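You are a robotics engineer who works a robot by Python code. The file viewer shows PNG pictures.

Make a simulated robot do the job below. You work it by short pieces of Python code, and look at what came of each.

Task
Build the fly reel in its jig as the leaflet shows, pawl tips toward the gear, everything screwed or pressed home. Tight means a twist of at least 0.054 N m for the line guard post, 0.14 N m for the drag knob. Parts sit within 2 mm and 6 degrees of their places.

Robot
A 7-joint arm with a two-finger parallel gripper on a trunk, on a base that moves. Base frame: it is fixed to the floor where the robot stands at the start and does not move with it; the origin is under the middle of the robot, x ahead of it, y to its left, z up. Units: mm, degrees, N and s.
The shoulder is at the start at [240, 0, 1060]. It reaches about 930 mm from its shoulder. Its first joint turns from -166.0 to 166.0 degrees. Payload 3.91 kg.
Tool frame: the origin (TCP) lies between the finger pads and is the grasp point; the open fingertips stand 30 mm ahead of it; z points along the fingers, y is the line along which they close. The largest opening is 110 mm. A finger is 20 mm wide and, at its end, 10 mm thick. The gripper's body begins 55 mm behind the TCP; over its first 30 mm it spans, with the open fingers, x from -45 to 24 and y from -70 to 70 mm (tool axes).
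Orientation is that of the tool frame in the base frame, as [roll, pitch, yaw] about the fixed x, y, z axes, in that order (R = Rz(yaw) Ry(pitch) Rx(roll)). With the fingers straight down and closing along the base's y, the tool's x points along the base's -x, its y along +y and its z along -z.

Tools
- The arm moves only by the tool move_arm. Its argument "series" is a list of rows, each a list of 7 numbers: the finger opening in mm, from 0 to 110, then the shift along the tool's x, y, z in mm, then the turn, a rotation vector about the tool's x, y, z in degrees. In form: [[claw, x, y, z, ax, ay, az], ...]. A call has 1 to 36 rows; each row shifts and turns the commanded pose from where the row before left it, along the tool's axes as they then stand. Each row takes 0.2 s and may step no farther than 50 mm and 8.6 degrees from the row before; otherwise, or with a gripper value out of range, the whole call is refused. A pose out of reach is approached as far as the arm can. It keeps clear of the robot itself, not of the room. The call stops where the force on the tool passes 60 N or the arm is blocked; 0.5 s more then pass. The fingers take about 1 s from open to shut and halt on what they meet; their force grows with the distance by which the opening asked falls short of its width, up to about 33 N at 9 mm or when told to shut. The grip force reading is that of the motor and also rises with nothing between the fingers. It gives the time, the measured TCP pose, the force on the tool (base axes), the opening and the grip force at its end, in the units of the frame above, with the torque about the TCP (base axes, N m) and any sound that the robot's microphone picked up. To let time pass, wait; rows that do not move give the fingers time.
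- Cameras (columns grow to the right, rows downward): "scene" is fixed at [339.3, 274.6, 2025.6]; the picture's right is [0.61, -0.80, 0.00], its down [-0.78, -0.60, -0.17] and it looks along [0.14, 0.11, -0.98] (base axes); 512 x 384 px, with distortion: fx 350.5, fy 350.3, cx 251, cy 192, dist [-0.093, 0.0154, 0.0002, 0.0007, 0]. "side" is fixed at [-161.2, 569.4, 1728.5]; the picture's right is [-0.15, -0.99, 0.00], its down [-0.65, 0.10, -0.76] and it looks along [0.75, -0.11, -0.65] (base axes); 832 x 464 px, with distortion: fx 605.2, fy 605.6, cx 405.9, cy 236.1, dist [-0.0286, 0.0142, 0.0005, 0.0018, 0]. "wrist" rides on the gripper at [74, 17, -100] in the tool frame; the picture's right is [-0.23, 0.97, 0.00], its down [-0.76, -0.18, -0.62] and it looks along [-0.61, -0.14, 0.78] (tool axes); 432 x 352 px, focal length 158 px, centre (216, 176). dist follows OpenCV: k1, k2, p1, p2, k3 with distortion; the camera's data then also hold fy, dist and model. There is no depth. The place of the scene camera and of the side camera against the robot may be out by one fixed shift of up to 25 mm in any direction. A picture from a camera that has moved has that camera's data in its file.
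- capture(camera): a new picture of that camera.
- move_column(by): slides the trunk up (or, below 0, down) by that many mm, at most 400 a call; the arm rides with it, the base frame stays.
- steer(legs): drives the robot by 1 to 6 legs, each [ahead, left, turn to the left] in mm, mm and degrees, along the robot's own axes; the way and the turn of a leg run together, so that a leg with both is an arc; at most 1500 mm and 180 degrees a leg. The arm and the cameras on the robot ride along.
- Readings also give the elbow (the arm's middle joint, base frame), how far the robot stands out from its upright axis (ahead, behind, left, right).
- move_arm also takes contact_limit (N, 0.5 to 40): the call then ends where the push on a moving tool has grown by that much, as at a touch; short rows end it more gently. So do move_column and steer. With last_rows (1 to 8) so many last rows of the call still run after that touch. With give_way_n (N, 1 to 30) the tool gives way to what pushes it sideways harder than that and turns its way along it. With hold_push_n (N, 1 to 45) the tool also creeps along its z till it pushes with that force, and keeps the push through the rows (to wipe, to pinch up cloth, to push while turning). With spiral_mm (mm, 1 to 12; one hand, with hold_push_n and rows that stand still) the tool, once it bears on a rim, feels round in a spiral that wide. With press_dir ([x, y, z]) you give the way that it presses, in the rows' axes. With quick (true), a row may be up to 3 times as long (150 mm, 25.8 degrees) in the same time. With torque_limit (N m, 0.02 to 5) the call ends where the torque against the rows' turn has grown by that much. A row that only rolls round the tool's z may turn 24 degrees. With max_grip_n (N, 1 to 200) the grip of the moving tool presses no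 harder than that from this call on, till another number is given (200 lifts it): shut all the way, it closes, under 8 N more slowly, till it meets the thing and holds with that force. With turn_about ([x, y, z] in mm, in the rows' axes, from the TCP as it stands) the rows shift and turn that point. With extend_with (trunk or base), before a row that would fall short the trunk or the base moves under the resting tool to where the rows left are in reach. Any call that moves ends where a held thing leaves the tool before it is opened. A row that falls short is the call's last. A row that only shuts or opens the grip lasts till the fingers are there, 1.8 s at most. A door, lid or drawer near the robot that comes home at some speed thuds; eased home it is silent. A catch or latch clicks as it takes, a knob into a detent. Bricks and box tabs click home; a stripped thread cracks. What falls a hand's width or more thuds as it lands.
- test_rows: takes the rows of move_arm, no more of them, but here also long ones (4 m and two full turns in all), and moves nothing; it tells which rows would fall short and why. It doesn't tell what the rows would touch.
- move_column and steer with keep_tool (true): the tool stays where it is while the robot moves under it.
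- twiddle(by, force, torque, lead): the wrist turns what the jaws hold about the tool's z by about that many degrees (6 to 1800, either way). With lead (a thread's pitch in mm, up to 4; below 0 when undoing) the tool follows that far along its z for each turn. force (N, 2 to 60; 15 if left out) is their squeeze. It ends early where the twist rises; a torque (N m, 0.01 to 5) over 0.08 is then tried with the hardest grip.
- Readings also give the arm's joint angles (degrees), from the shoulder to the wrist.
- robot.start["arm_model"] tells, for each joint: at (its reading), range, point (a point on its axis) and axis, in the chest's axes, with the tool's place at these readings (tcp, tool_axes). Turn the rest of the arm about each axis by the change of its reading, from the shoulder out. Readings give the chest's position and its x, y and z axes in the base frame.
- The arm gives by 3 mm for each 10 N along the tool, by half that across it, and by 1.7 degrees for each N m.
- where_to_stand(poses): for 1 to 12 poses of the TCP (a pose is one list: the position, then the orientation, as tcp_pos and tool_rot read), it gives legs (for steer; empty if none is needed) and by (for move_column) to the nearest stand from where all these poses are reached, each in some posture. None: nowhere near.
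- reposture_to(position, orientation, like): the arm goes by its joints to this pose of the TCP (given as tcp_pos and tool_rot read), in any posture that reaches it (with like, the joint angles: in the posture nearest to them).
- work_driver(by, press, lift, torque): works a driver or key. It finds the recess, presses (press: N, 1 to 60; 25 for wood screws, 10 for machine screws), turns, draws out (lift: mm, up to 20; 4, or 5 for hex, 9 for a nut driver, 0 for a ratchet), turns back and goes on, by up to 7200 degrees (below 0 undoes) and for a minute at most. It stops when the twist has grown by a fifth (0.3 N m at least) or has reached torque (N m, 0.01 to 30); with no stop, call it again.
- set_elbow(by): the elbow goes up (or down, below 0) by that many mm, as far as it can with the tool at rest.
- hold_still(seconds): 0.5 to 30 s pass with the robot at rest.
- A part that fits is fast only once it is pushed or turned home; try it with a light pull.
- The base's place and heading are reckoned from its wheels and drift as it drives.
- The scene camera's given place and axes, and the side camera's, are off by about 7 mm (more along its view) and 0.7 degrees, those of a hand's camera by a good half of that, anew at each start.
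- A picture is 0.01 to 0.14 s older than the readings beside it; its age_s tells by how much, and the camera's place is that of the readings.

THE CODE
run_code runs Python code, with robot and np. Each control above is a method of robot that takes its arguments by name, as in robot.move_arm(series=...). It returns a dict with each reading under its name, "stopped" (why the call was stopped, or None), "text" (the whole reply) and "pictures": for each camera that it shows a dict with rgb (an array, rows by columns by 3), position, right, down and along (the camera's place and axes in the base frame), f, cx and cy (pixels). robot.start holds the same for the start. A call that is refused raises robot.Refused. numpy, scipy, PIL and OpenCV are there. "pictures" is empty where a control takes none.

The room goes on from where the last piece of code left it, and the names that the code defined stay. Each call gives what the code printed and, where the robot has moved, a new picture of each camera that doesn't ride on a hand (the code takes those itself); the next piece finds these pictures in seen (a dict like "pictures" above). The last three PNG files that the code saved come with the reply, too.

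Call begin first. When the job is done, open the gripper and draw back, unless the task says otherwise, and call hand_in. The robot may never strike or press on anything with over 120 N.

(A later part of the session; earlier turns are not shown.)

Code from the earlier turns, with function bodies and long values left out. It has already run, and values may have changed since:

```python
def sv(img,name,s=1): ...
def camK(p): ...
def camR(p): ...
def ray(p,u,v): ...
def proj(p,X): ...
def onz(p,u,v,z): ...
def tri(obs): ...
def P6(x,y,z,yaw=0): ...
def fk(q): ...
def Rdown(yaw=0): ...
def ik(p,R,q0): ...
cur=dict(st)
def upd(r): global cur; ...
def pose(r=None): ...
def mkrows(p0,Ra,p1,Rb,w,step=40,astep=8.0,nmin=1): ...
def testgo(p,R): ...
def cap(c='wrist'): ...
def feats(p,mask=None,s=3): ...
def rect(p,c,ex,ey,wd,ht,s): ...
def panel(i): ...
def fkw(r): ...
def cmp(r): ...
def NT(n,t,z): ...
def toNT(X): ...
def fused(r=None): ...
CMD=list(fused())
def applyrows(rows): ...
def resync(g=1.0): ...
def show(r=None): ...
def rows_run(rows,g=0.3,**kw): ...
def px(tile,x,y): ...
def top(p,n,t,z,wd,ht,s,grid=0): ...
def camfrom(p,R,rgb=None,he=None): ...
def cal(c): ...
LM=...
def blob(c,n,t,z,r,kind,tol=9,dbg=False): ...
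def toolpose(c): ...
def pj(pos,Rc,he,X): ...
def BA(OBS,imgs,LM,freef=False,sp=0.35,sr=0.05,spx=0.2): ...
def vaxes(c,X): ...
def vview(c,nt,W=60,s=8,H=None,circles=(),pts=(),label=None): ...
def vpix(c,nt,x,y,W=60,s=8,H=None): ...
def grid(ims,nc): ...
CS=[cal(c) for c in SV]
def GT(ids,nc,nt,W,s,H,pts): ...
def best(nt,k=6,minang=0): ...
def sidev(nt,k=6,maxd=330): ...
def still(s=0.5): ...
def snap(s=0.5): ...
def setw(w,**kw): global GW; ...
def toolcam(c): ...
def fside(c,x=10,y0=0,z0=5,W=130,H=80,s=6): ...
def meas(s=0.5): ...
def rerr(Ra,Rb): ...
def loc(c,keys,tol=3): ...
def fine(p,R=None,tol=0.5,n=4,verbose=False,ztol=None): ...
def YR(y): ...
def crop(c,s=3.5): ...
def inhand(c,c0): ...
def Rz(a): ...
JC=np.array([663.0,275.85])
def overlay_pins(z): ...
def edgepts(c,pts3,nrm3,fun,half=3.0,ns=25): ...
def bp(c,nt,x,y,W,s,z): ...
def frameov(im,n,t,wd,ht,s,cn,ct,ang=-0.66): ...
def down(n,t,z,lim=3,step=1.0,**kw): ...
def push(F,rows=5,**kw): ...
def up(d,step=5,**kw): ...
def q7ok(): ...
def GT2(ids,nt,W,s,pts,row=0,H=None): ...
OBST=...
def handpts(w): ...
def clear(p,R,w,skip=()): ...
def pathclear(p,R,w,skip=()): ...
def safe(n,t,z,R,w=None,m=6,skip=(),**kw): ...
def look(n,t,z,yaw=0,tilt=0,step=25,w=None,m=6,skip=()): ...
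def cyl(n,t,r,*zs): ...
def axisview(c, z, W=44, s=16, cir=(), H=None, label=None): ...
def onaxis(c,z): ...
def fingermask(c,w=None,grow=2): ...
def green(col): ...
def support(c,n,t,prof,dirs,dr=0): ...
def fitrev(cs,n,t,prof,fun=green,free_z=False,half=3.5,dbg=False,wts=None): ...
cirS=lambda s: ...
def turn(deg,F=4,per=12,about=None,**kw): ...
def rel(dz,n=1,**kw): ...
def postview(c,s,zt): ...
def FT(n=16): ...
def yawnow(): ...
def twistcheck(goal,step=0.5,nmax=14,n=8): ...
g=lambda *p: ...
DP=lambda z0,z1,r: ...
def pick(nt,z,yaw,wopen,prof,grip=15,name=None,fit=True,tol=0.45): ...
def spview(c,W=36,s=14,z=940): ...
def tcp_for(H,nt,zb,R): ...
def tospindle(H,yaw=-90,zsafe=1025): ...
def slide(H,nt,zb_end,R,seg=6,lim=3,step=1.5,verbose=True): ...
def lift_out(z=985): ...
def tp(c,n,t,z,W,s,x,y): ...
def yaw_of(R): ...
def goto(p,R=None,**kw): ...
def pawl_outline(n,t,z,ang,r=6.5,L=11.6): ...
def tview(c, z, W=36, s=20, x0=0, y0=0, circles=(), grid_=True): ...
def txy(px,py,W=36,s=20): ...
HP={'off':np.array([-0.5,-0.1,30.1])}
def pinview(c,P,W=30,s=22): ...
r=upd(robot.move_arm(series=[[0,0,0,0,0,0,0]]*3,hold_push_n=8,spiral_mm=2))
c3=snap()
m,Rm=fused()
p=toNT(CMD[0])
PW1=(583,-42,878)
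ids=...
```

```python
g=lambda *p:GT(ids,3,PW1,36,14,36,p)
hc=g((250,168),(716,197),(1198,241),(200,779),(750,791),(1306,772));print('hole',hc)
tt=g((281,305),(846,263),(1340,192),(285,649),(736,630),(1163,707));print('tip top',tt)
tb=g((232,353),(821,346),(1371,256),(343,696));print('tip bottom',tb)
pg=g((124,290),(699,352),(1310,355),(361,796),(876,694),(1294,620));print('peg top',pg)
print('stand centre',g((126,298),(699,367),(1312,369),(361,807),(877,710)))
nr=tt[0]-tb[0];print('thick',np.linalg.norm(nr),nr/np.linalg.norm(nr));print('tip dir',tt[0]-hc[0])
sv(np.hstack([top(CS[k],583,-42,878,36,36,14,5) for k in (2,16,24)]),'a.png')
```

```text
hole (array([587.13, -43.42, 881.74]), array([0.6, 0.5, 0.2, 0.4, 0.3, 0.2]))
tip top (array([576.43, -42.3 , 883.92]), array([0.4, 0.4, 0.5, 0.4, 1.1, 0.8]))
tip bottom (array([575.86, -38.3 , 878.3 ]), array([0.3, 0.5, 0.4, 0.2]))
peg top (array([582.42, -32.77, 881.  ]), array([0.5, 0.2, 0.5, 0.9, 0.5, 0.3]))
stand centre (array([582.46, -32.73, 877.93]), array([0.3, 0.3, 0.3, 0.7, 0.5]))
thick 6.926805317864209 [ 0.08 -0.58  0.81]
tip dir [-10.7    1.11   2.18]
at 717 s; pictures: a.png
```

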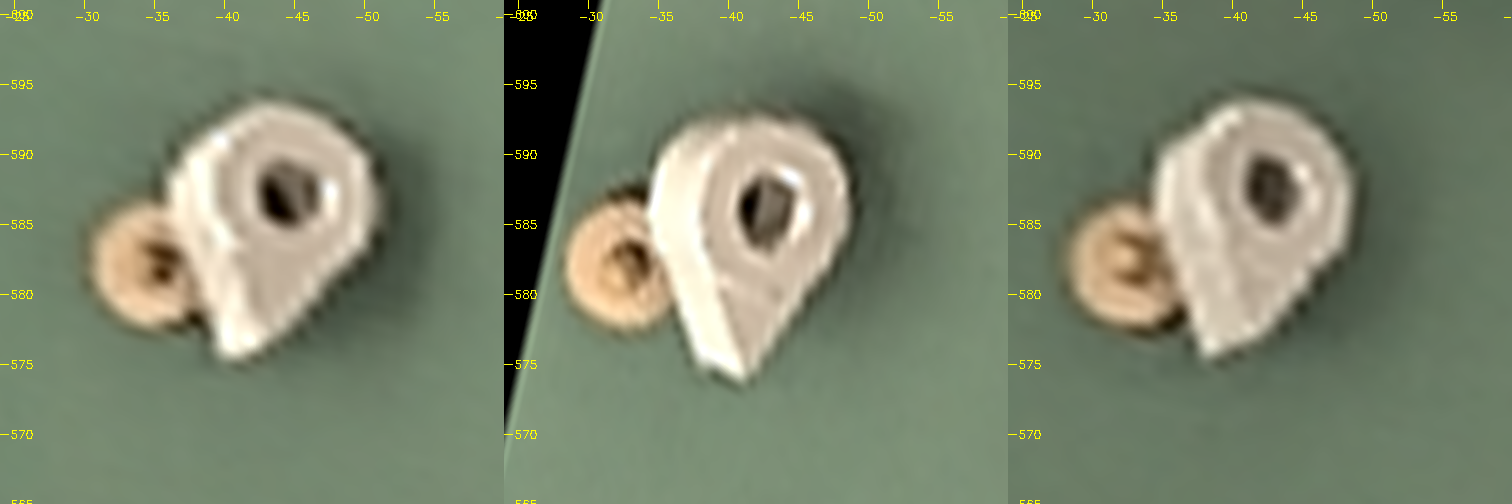

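```python
def touch(n,t,z0,z1,lim=3):
    goto(NT(n,t,z0),step=8,quiet=True,g=0.7)
    r=down(n,t,z1,lim=lim,step=0.6,quiet=True);push(4,rows=4);z=toNT(fused()[0])[2];c=snap()
    print('touch',n,t,z,'fk',toNT(fkw(cur)[0])[2],'read',cur['tcp_pos'][2],'cam',toNT(c['tp'])[2]);rel(1.3);up(8,g=1);return z
safe(612,-68,945,YR(-180),w=1);
touch(612,-68,908,893)
safe(612,-68,945,YR(-180))
# mat screws by vision
ims=[]
for nt in [(550,-197,871),(554,133,871),(820,130,871),(816,-200,871)]:
    ks=best(nt,6);ims+=[top(CS[k],nt[0],nt[1],871,30,30,8,10) for k in ks]+[np.zeros((240,240,3),'u1')]*(6-len(ks));print([(k,toNT(CS[k]['position']).round(0)) for k in ks])
sv(grid(ims,6),'a.png')
```

```text
t 725.2 NT [612.48 -68.03 900.1 ] rot [179.9, 0.0, 17.6] F [-0.4, 0.3, 1.5] T [0.0, -0.02, 0.03] w 0.2 gf 24.1 q [89, 99, -85, 136, -80, 87, 48] ez 1120.4 stop stopped in row 18: the force on the tool changed by as much as was asked; the commanded pose now lies on the row's line, as far along as the tool got
t 726.2 NT [612.27 -67.95 900.06] rot [179.9, 0.0, 17.6] F [-0.1, 0.0, 3.6] T [0.0, -0.03, 0.04] w 0.2 gf 23.4 q [89, 99, -85, 136, -80, 87, 48] ez 1120.4 stop None
touch 612 -68 900.0593187233706 fk 899.7143364974932 read 900.7 cam 900.2014366751167
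t 727.6 NT [612.48 -68.21 900.21] rot [179.9, 0.0, 17.6] F [-0.5, 0.3, 0.4] T [-0.03, -0.02, 0.01] w 0.2 gf 23.6 q [89, 99, -85, 136, -80, 87, 48] ez 1117.8 stop None
   mean F [0.01, 0.08, 0.0]
[(118, array([ 530.,  -24., 1042.])), (24, array([ 553.,  -65., 1071.])), (122, array([ 643.,  -59., 1046.])), (2, array([ 569., -105., 1100.])), (69, array([ 697.,  -34., 1013.])), (70, array([ 697.,  -34., 1013.]))]
[(94, array([ 667.,  104., 1007.])), (93, array([ 668.,  103., 1008.])), (92, array([ 668.,  102., 1030.])), (118, array([ 530.,  -24., 1042.])), (95, array([ 669.,  103., 1047.])), (49, array([ 593.,  293., 1049.]))]
[(103, array([ 789.,  165., 1036.])), (107, array([ 717.,  127., 1000.])), (108, array([ 718.,  127., 1000.])), (106, array([ 717.,  125., 1006.])), (36, array([ 791.,  157., 1066.])), (28, array([ 740.,  -86., 1079.]))]
[(29, array([ 863.,    8., 1111.])), (79, array([ 598.,  -32., 1040.])), (16, array([ 636.,  -73., 1075.])), (82, array([ 599.,  -31., 1062.])), (28, array([ 740.,  -86., 1079.])), (27, array([ 742.,   74., 1075.]))]
at 729 s; pictures: scene, side, a.png
```

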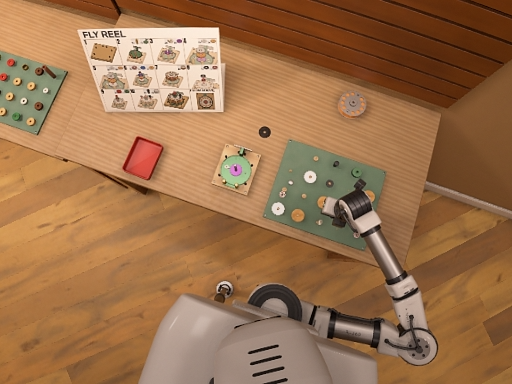

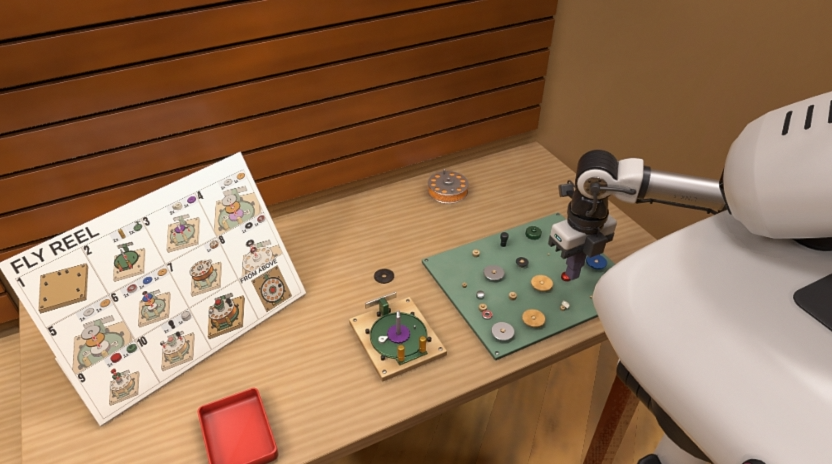

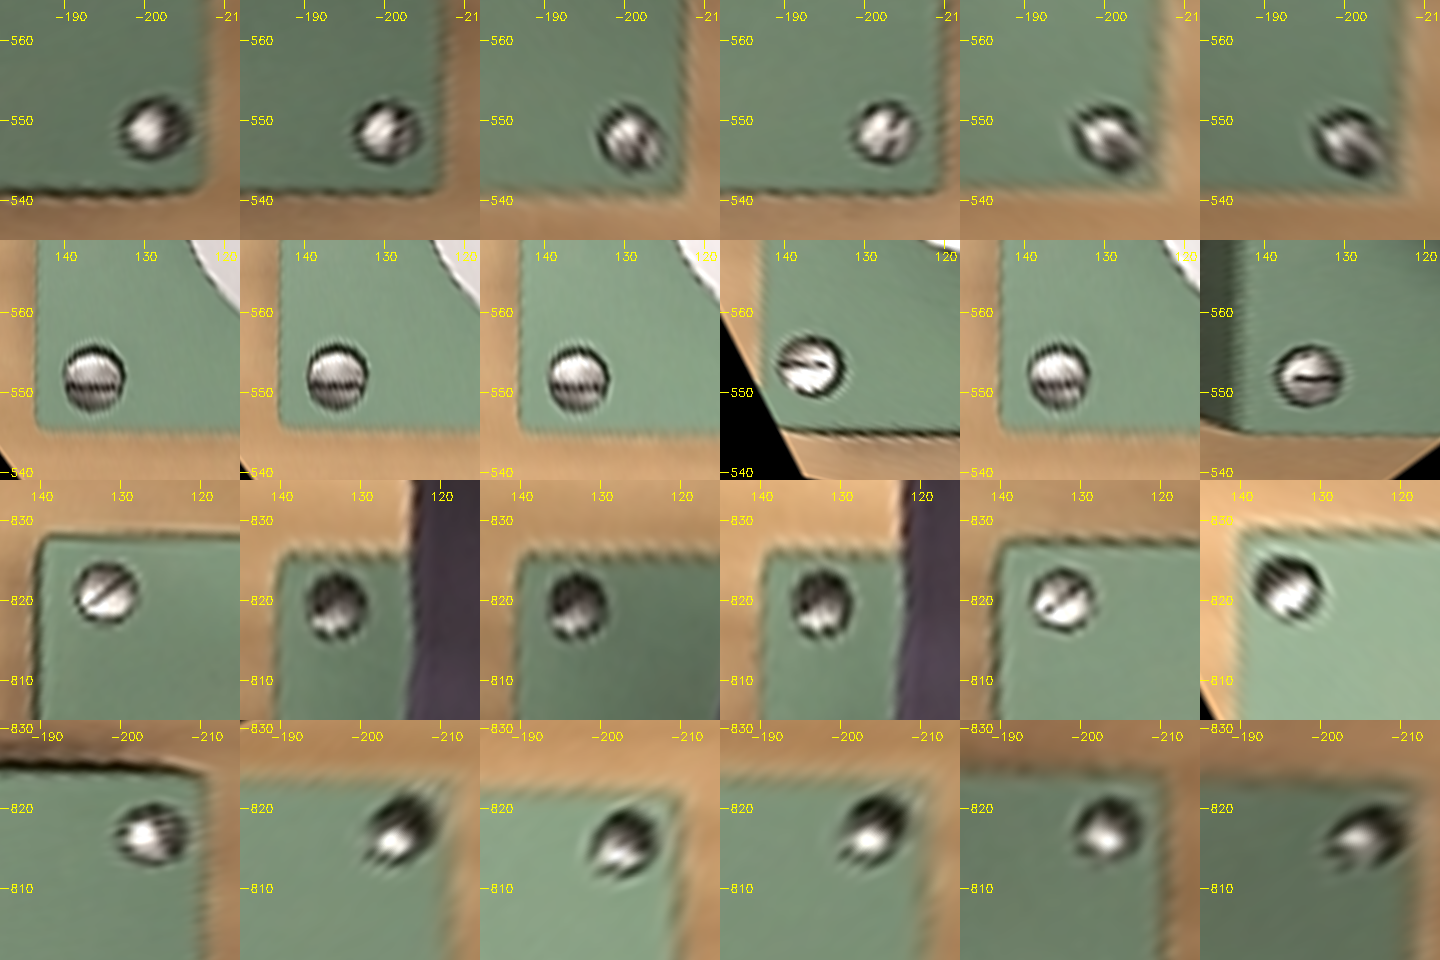

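```python
R=YR(-95)
safe(584.5,-46,930,R,w=32)
fine(NT(584.5,-46,918),R)
down(584.5,-46,904,lim=2.5,step=1.2)
c0=fine(NT(584.5,-46,903.5),R)
setw(23);setw(19.5);setw(15.5,max_grip_n=8);c1=snap();show()
sv(np.hstack([vview(k,PW1,50,14) for k in (c0,c1)]),'a.png')
```

```text
fine 4 err [-0.73 -0.54  0.28] [-0.07  0.16 -0.11] img 125
t 740.9 NT [585.77 -44.94 904.01] rot [-179.8, 0.1, 102.5] F [-0.3, 0.6, 0.7] T [0.01, 0.01, -0.03] w 32.1 gf 0.0 q [88, 90, -81, 142, -83, 96, -30] ez 1068.1 stop None
fine 2 err [0.23 0.03 0.54] [-0.1   0.15 -0.14] img 126
t 747.1 NT [584.55 -46.03 903.68] rot [-179.8, 0.0, 102.7] F [-0.2, 0.0, -0.4] T [0.0, -0.02, 0.05] w 17.6 gf 8.3 q [88, 90, -81, 142, -83, 96, -31] ez 1066.2 stop None
at 747 s; pictures: scene, side, a.png
```

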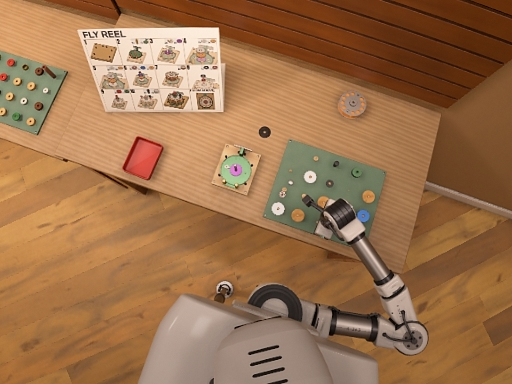

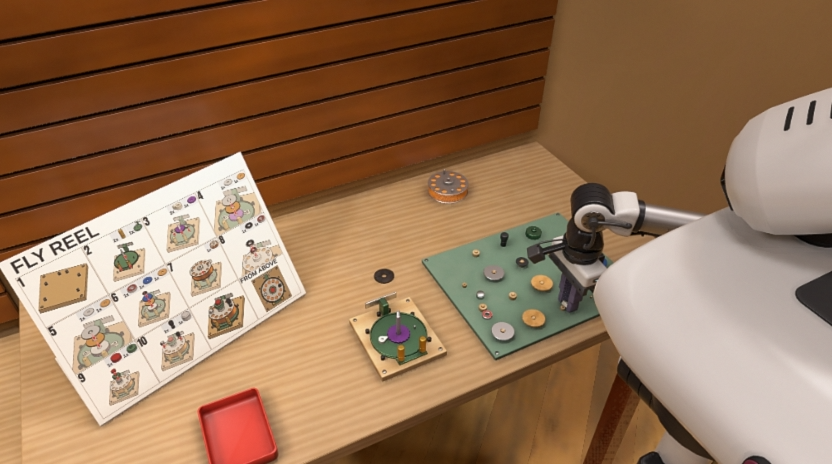

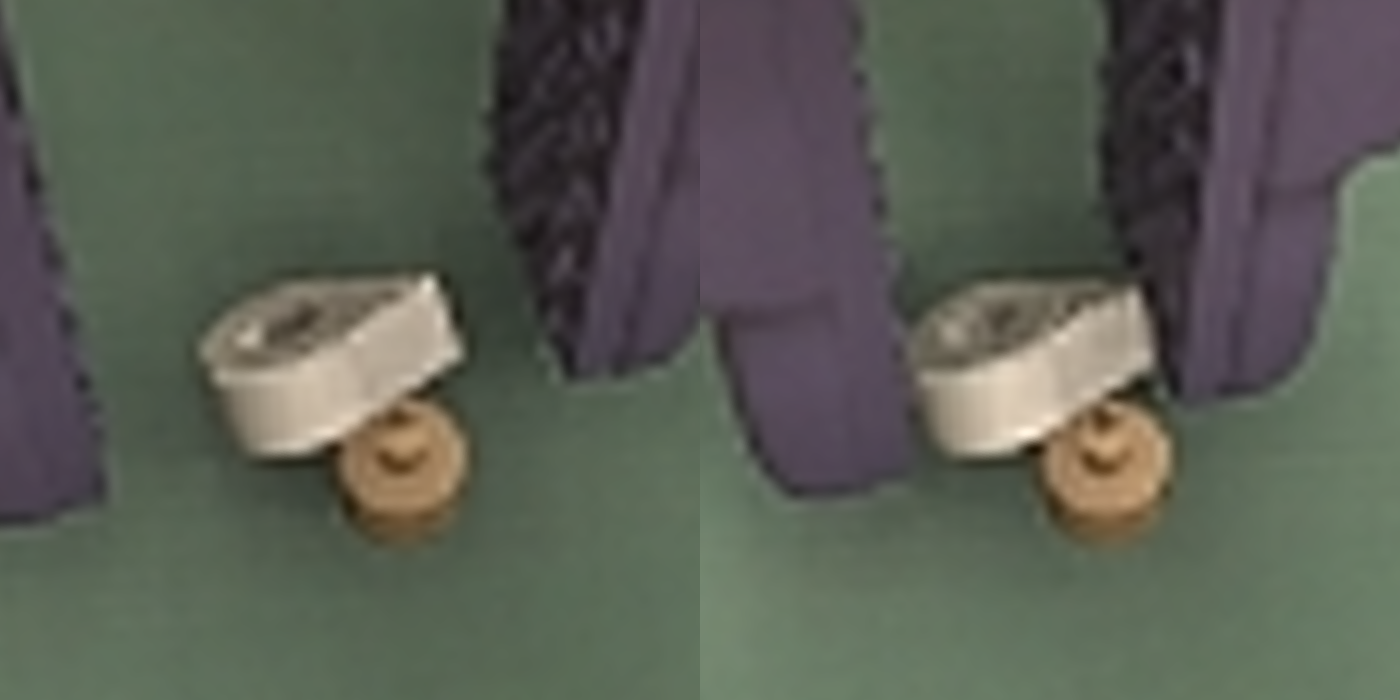

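```python
goto(NT(584.5,-48,907),step=1,quiet=True,g=0)
goto(NT(604,-68,907),step=4,quiet=True,g=0.5)
down(604,-68,903.3,lim=2,step=0.5)
c1=snap();setw(21);setw(30);c2=snap()
OBST['pawl1']=(582.4,-32.7,4.5,882)
up(30,step=6,g=1)
ids=[len(CS)-1,look(604,-68,935,-95),look(604,-68,935,-180),look(604,-68,935,-10)]
sv(np.hstack([vview(k,(604,-62,875),50,7) for k in (c1,c2)]),'a.png')
sv(np.hstack([top(CS[k],604,-62,877.6,36,36,10.5,5) for k in ids]),'b.png')
```

```text
t 751.8 NT [603.92 -67.85 903.94] rot [-179.8, 0.0, 102.7] F [-0.1, 0.4, -0.8] T [-0.01, 0.03, -0.02] w 17.6 gf 8.6 q [89, 90, -81, 138, -84, 96, -36] ez 1069.1 stop stopped in row 7: the force on the tool changed by as much as was asked; the commanded pose now lies on the row's line, as far along as the tool got
130 (604, -68, 935, -95) [ 88.  92. -76. 136. -78.  98. -36.] 1085.0
131 (604, -68, 935, -180) [ 90. 100. -80. 136. -75.  90.  47.] 1137.1
132 (604, -68, 935, -10) [  89.   91.  -76.  137.  -79.   98. -121.] 1081.2
at 768 s; pictures: scene, side, a.png, b.png
```

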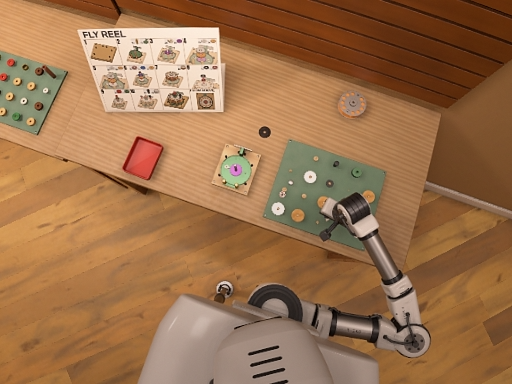

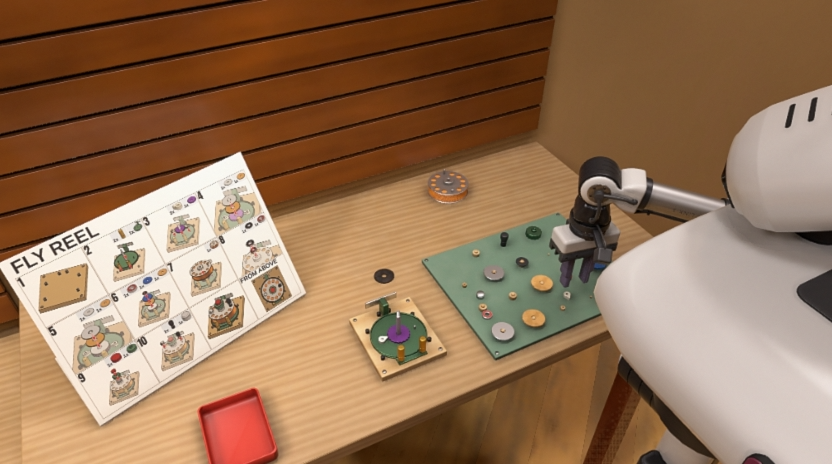

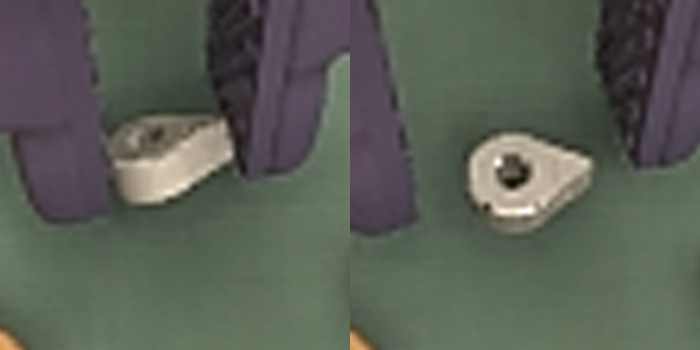

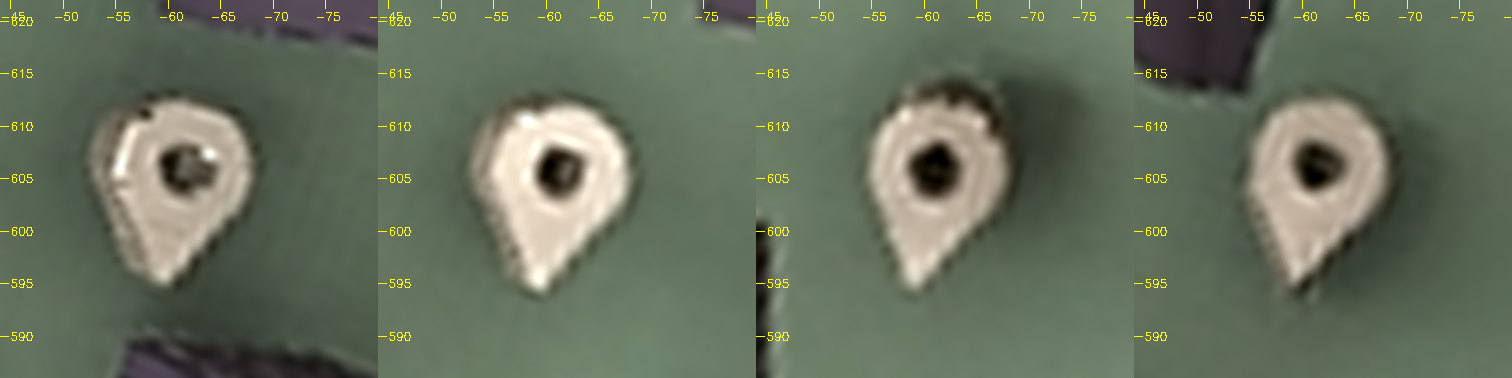

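```python
g=lambda *p:GT([114,115,116,117],2,(660,276,890),130,5.5,110,p)
print('pinR',g((182,370),(1023,139),(530,862),(1246,970)))
print('spindle',g((354,211),(1045,210),(359,741),(1085,770)))
print('pinL',g((527,286),(1082,479),(184,930),(921,832)))
print('tipL',g((467,298),(1075,415),(246,924),(979,855)))
PW1=np.array([605.8,-61.4]);R=YR(-9.7)
tg=toNT(NT(*PW1,0)-R@np.array([1.0,0,0]))[:2]
safe(*tg,920,R,w=26,m=3)
fine(NT(*tg,906),R)
down(*tg,901.3,lim=3,step=0.7)
c=fine(NT(*tg,901.0),R,ztol=0.4,tol=0.6);show()
setw(17);setw(0,max_grip_n=12);c3=snap();show()
up(8,step=2,g=0);up(25,step=10);c4=snap();show()
sv(np.hstack([tview(k,24.0,W=30,s=17) for k in (c,c3,c4)]),'a.png')
```

```text
pinR (array([663.23, 242.2 , 886.31]), array([0.2, 0.2, 0.3, 0.6]))
spindle (array([663.21, 274.94, 942.89]), array([0.2, 0.4, 0.1, 0.5]))
pinL (array([663.69, 307.82, 886.68]), array([0.3, 0.5, 0.2, 0.9]))
tipL (array([663.12, 296.28, 886.34]), array([0.1, 0.4, 0.5, 0.5]))
fine 0 err [ 0.47 -0.17  0.48] [ 0.11  0.04 -0.13] img 133
t 772.0 NT [606.4  -62.08 901.3 ] rot [179.8, 0.0, -172.2] F [-0.1, -0.1, 0.4] T [0.01, 0.02, -0.02] w 26.8 gf 0.0 q [88, 89, -82, 138, -85, 96, -120] ez 1063.7 stop None
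fine 4 err [-0.92  0.34  0.61] [ 0.16 -0.04 -0.15] img 134
t 775.9 NT [605.9  -61.19 901.71] rot [179.8, 0.0, -172.2] F [-0.1, -0.3, -0.1] T [0.0, 0.02, 0.02] w 26.8 gf 0.1 q [88, 89, -82, 138, -85, 96, -120] ez 1064.6 stop None
t 778.5 NT [605.9  -61.19 901.71] rot [179.8, 0.0, -172.2] F [0.3, -0.4, -0.1] T [0.0, 0.0, -0.02] w 13.1 gf 10.2 q [88, 89, -82, 138, -85, 96, -120] ez 1064.6 stop None
t 781.3 NT [605.04 -61.02 934.47] rot [179.8, 0.0, -172.2] F [1.6, -0.7, 0.4] T [-0.02, -0.01, 0.02] w 13.1 gf 9.5 q [88, 91, -77, 137, -79, 98, -119] ez 1083.3 stop None
at 781 s; pictures: scene, side, a.png
```

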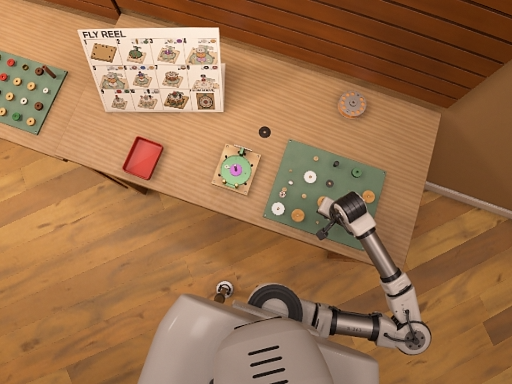

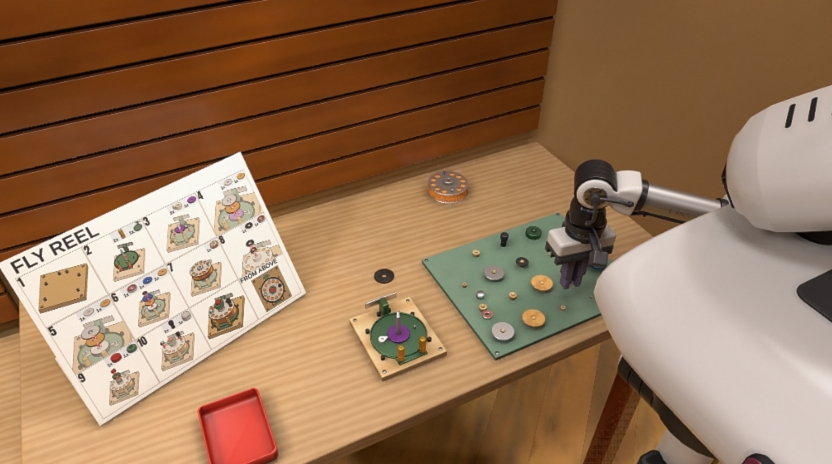

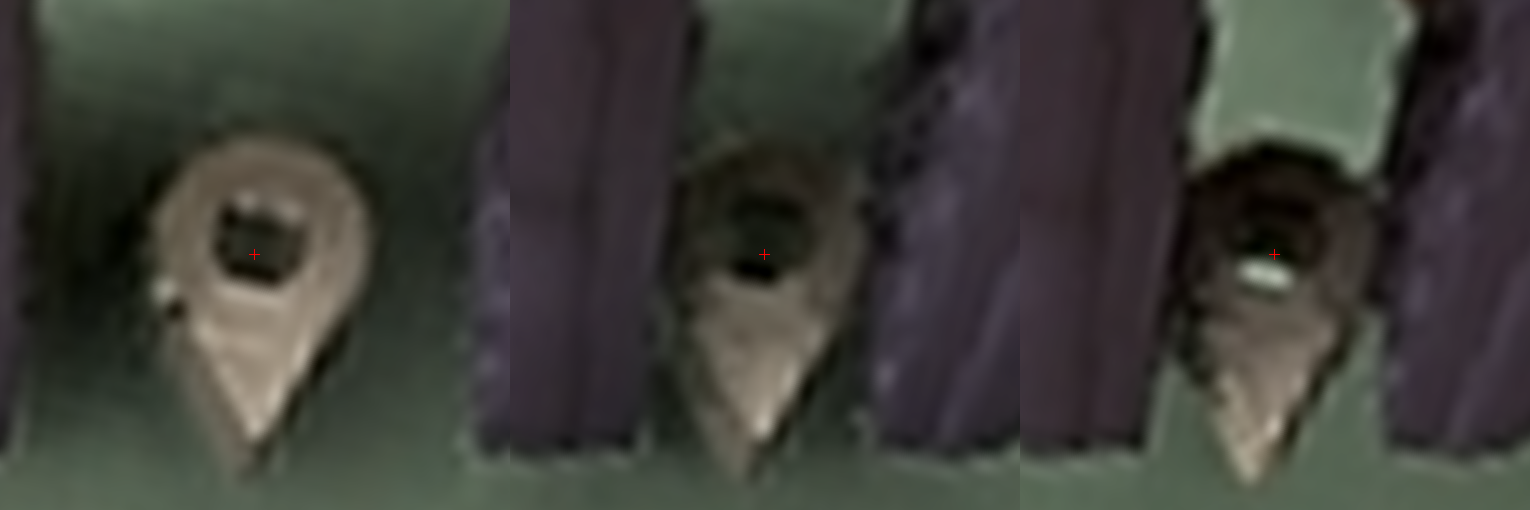

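```python
SP=np.array([663.2,274.95]);PINL=np.array([663.7,307.8]);PINR=np.array([663.2,242.2]);OBST['spindle']=(*SP,4,943);OBST['pawlL']=(*PINL,7,887)
OBST['postL']=(610.5,296.5,7,916);OBST['postR']=(610.3,254.5,7,916)
HP={'off':np.array([-0.7,-0.3,30.9])}
R=YR(-87.6)
p=toNT(CMD[0]);safe(p[0],p[1],1000,CMD[1]);safe(*PINR,1000,R)
safe(*PINR,955,R,step=10)
c1=fine(tcp_for(HP,PINR,920,R),R);show()
sv(pinview(c1,PINR,W=40,s=17),'a.png')
```

```text
fine 3 err [ 0.27 -0.12 -0.17] [-0.05 -0.01  0.22] img 137
t 790.6 NT [663.75 242.85 950.53] rot [180.0, 0.1, 110.3] F [-0.7, 0.5, -0.5] T [-0.02, 0.02, -0.01] w 13.1 gf 10.3 q [33, 105, -84, 120, -74, 88, -5] ez 1157.5 stop None
at 791 s; pictures: scene, side, a.png
```

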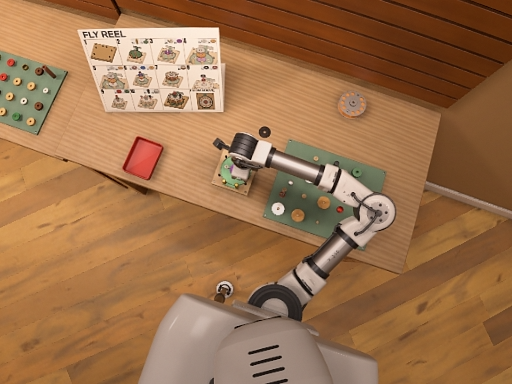

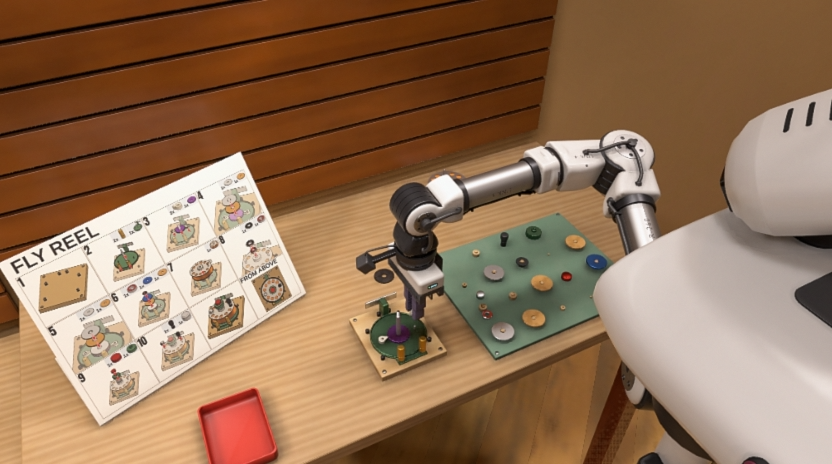

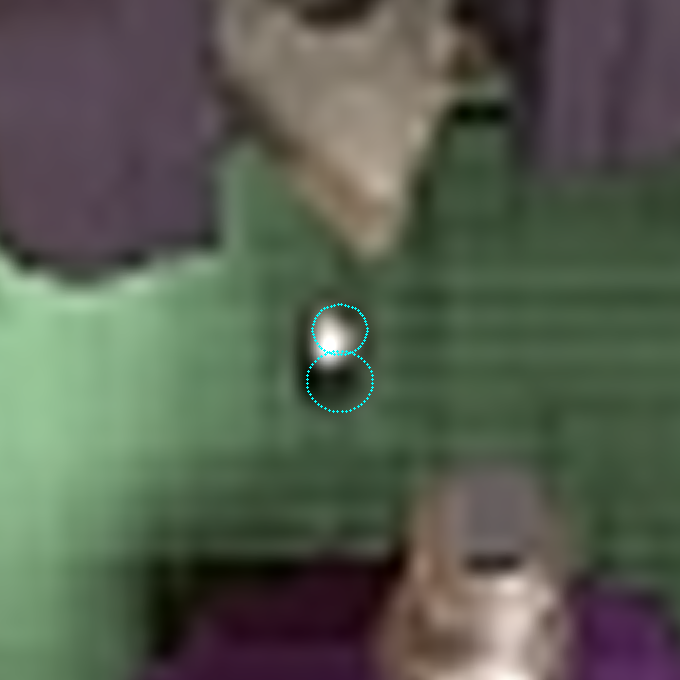

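```python
PINR=np.array([663.45,242.25])
setw(0,max_grip_n=20)
def probe(H,nt,ztop,zend,R,offs=((0,0),),lim=3,zok=None):
    zok=ztop-2.2 if zok is None else zok
    for o in offs:
        aim=np.array(nt)+o
        fine(tcp_for(H,aim,ztop+2.0,R),R,tol=0.4,n=3)
        b,stp=slide(H,aim,zend,R,seg=3,lim=lim,step=0.6)
        if b[2]<zok: return b
        rel(2.0)
    return None
b=probe(HP,PINR,886.3,876.5,R,offs=((0,0),(0,-0.7),(0,0.7),(0.7,0),(-0.7,0)))
c3=snap();show();sv(tview(c3,24.0),'a.png')
```

```text
fine 3 err [-0.39  0.55  0.67] [-0.08 -0.    0.29] img 138
   bottom [662.66 241.38 885.02] F [0.6, 0.2, 1.1] 
   bottom [663.42 242.56 881.96] F [0.4, -0.9, -0.1] 
   bottom [662.85 242.52 879.68] F [0.2, 0.7, -0.5] 
   bottom [663.62 242.03 878.15] F [-0.2, 0.0, -0.6] STOP
t 802.1 NT [663.9  242.82 909.05] rot [-179.9, 0.1, 109.8] F [0.3, -0.4, 0.2] T [0.01, -0.03, 0.01] w 12.7 gf 18.7 q [32, 102, -88, 122, -79, 85, -3] ez 1140.8 stop None
at 802 s; pictures: scene, side, a.png
```

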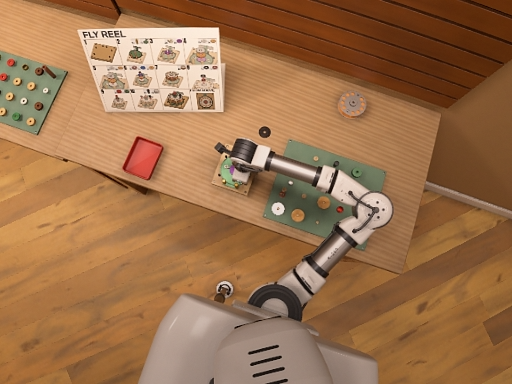

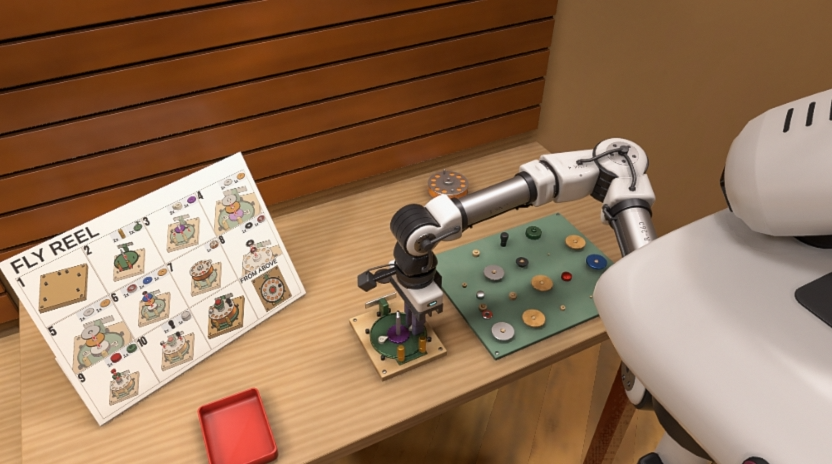

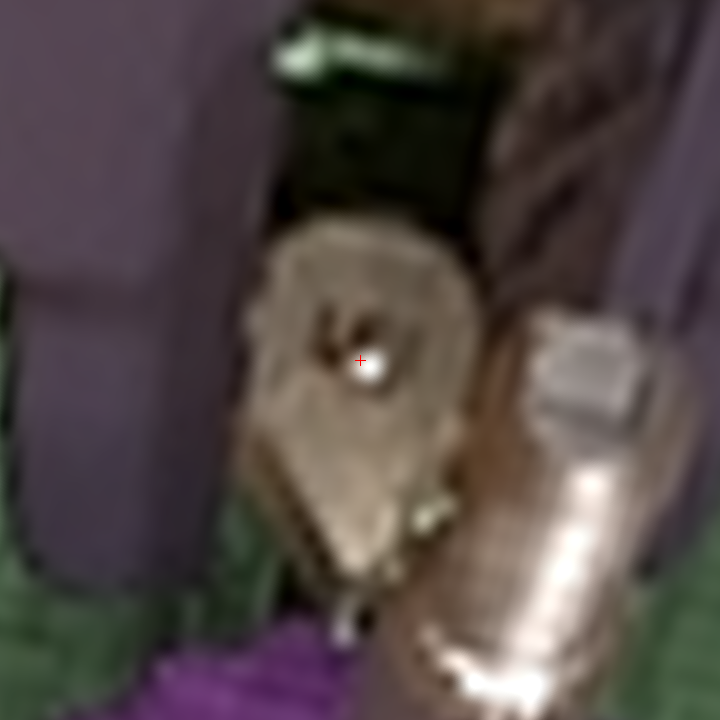

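```python
push(6,rows=4);m,Rm=fused();print('bottom',toNT(m+Rm@HP['off']))
rel(1.8);setw(24);resync(1)
p=toNT(CMD[0]);goto(NT(p[0],p[1],925),step=4,quiet=True,g=1);goto(NT(p[0],p[1],990),step=15,quiet=True,g=1)
OBST['pawlR']=(*PINR,7,887)
ids=[look(620,290,975,-180,w=110),look(705,262,978,0),look(663,225,978,-90),look(640,276,985,-180)]
def pawltop(k,z=885.8): return top(CS[k],663.3,275,z,100,36,15,5)
sv(np.vstack([pawltop(k) for k in ids[:3]]),'a.png')
```

```text
t 803.1 NT [663.48 242.79 908.73] rot [180.0, 0.0, 109.8] F [-0.1, -1.2, 7.5] T [-0.02, 0.04, 0.0] w 12.7 gf 19.2 q [32, 102, -89, 122, -79, 85, -3] ez 1140.8 stop None
bottom [663.19 242.08 877.83]
t 804.0 NT [663.79 242.79 908.79] rot [-179.9, 0.1, 109.8] F [-0.1, 0.1, 3.2] T [-0.03, 0.01, 0.0] w 12.7 gf 19.1 q [32, 102, -89, 122, -79, 85, -3] ez 1140.8 stop None
   mean F [-0.07, -0.04, 2.94]
140 (620, 290, 975, -180) [ 26. 109. -81. 121. -69.  88.  96.] 1181.3
141 (705, 262, 978, 0) [ 28. 100. -79. 110. -77.  97. -96.] 1128.8
142 (663, 225, 978, -90) [ 37. 109. -81. 121. -70.  88.  -5.] 1186.0
143 (640, 276, 985, -180) [ 28. 110. -81. 119. -68.  88.  92.] 1189.1
at 829 s; pictures: scene, side, a.png
```

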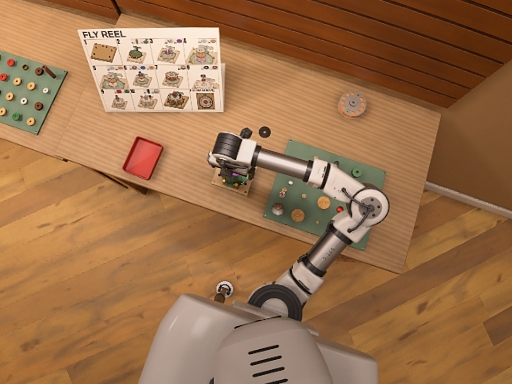

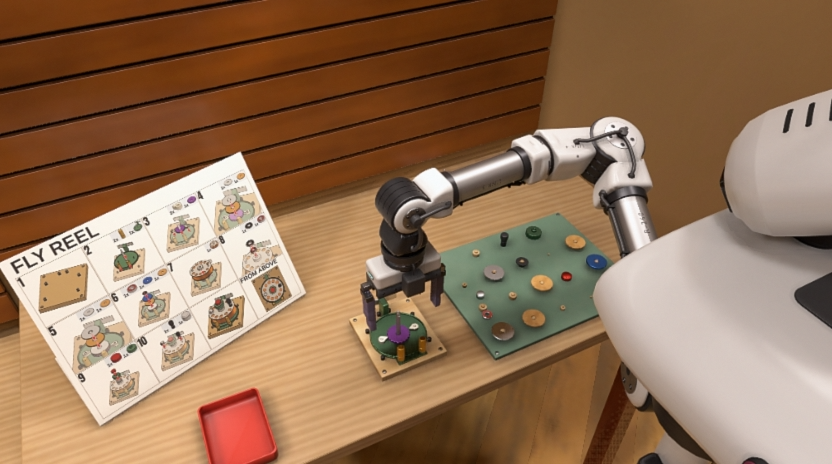

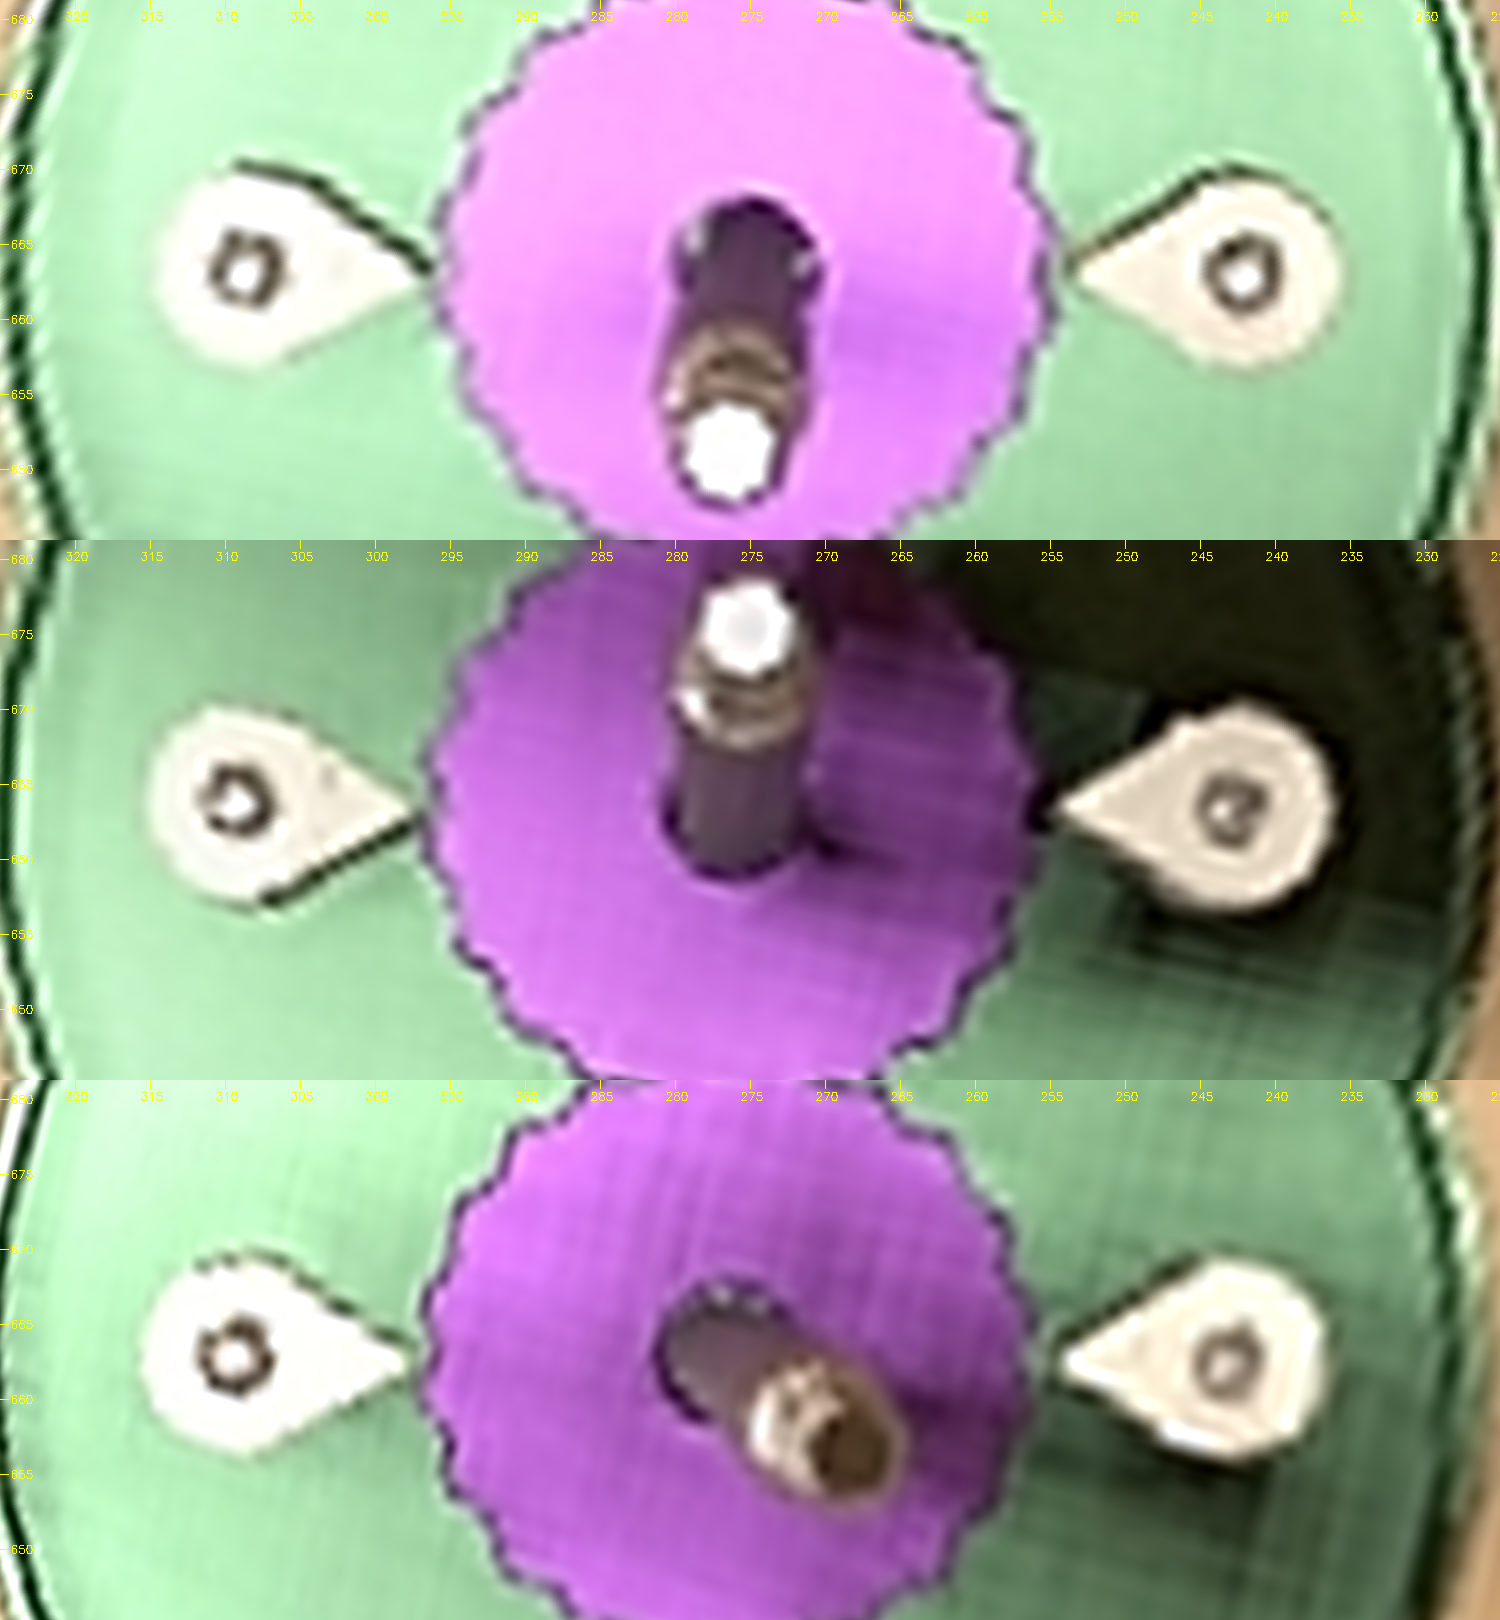

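```python
SP=np.array([663.2,275.7])
def fetch(name,prof,z,yaw=-90,wopen=54,grip=12,nt=None,m=4):
    nt=np.array(LM[name][:2]) if nt is None else np.array(nt,float)
    p=toNT(CMD[0]);safe(p[0],p[1],max(p[2],1000),CMD[1],m=0)
    safe(*nt,1000,YR(yaw),w=wopen);safe(*nt,935,YR(yaw))
    c1=fine(NT(*nt,925),YR(yaw),tol=0.8)
    x=fitrev(c1,*nt,prof);cl=clear(NT(x[0],x[1],z),YR(yaw),wopen,skip=(name,));print('clear',cl)
    if cl[0]<m or np.hypot(x[0]-nt[0],x[1]-nt[1])>3: raise Exception('check')
    return pick(x,z,yaw,wopen,prof,grip=grip,name=name)
H=fetch('corkM',DP(879.7,882.7,21),908.0)
```

```text
fine 0 err [ 0.12 -0.27  0.42] [ 0.13 -0.01 -0.16] img 144
fit [650.86 -34.12   1.2    0.  ] n [47] rms 0.09
clear (np.float64(17.1), 'black')
fine 4 err [-0.74  0.9  -0.39] [ 0.15 -0.   -0.17] img 145
fit [650.5  -33.7    1.04   0.  ] n [35] rms 0.09
offset in tool [-0.55  0.36 27.91]
t 843.0 NT [650.01 -33.42 907.57] rot [179.9, -0.2, 107.4] F [-0.3, 0.2, 0.6] T [-0.01, 0.02, 0.0] w 40.8 gf 9.9 q [79, 95, -84, 132, -82, 91, -36] ez 1100.6 stop None
t 846.0 NT [650.82 -34.14 946.98] rot [-180.0, -0.2, 107.4] F [0.0, 0.0, 0.4] T [0.01, 0.02, -0.02] w 40.8 gf 9.7 q [79, 98, -78, 130, -77, 94, -37] ez 1122.6 stop None
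at 846 s; pictures: scene, side, a.png
```

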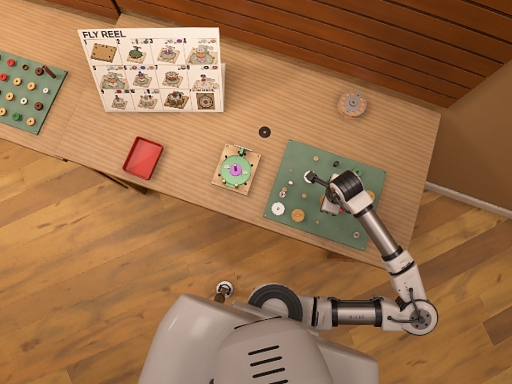

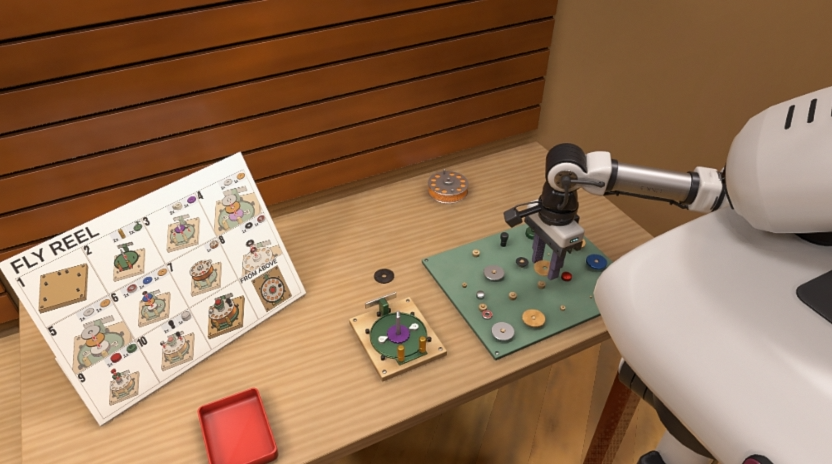

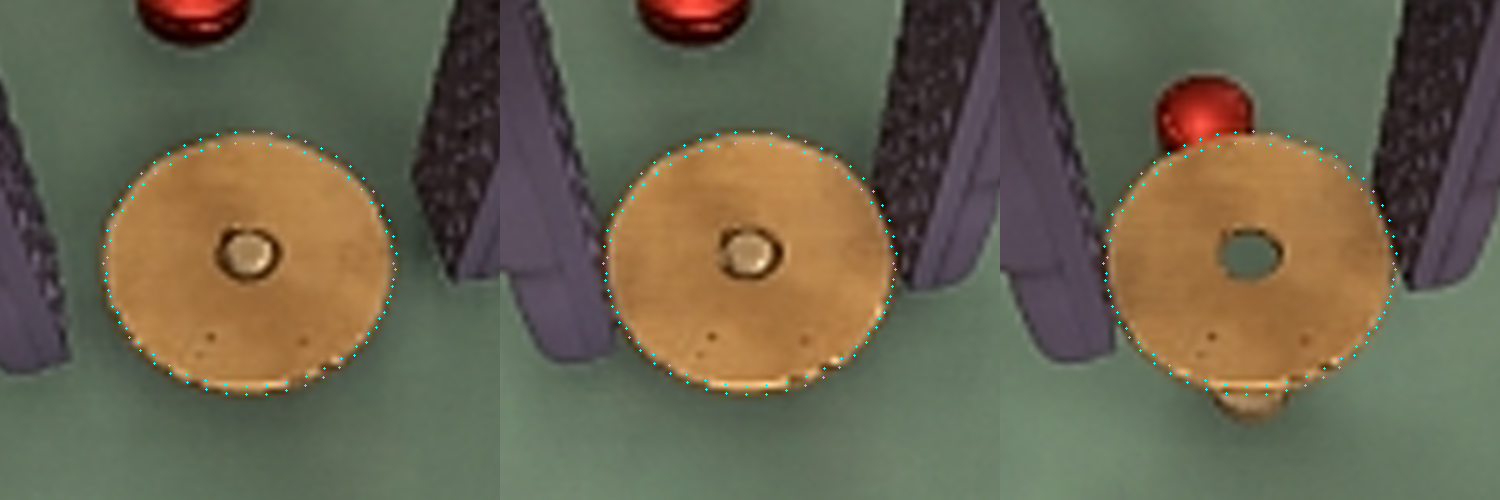

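```python
H['off'][0]=-0.3
def thread(H,zend,yaw=-90,zsafe=1030,verbose=False):
    R=YR(yaw);p=toNT(CMD[0]);safe(p[0],p[1],zsafe,CMD[1],m=0);safe(*SP,zsafe,R)
    c0=snap()
    fine(tcp_for(H,SP,946,R),R,tol=0.5,n=2)
    b,stp=slide(H,SP,933,R,seg=4.5,lim=3,step=1.0,verbose=verbose);c1=snap()
    if not stp: b,stp=slide(H,SP,925,R,seg=2.7,lim=3,step=0.9,verbose=verbose)
    if not stp: b,stp=slide(H,SP,zend,R,seg=6,lim=3,step=1.5,verbose=verbose)
    c2=snap();print('ended at',b,'stopped',stp)
    sv(np.hstack([spview(c0),spview(c1),vview(c2,(*SP,b[2]+3),84,6)]),'a.png')
    return b,stp
b,stp=thread(H,888)
sv(top(CS[-1],*SP,887,90,50,12,5),'b.png')
```

```text
fine 2 err [-0.59  0.16  0.13] [-0.13 -0.01  0.03] img 149
ended at [663.43 275.97 886.93] stopped False
at 872 s; pictures: scene, side, a.png, b.png
```

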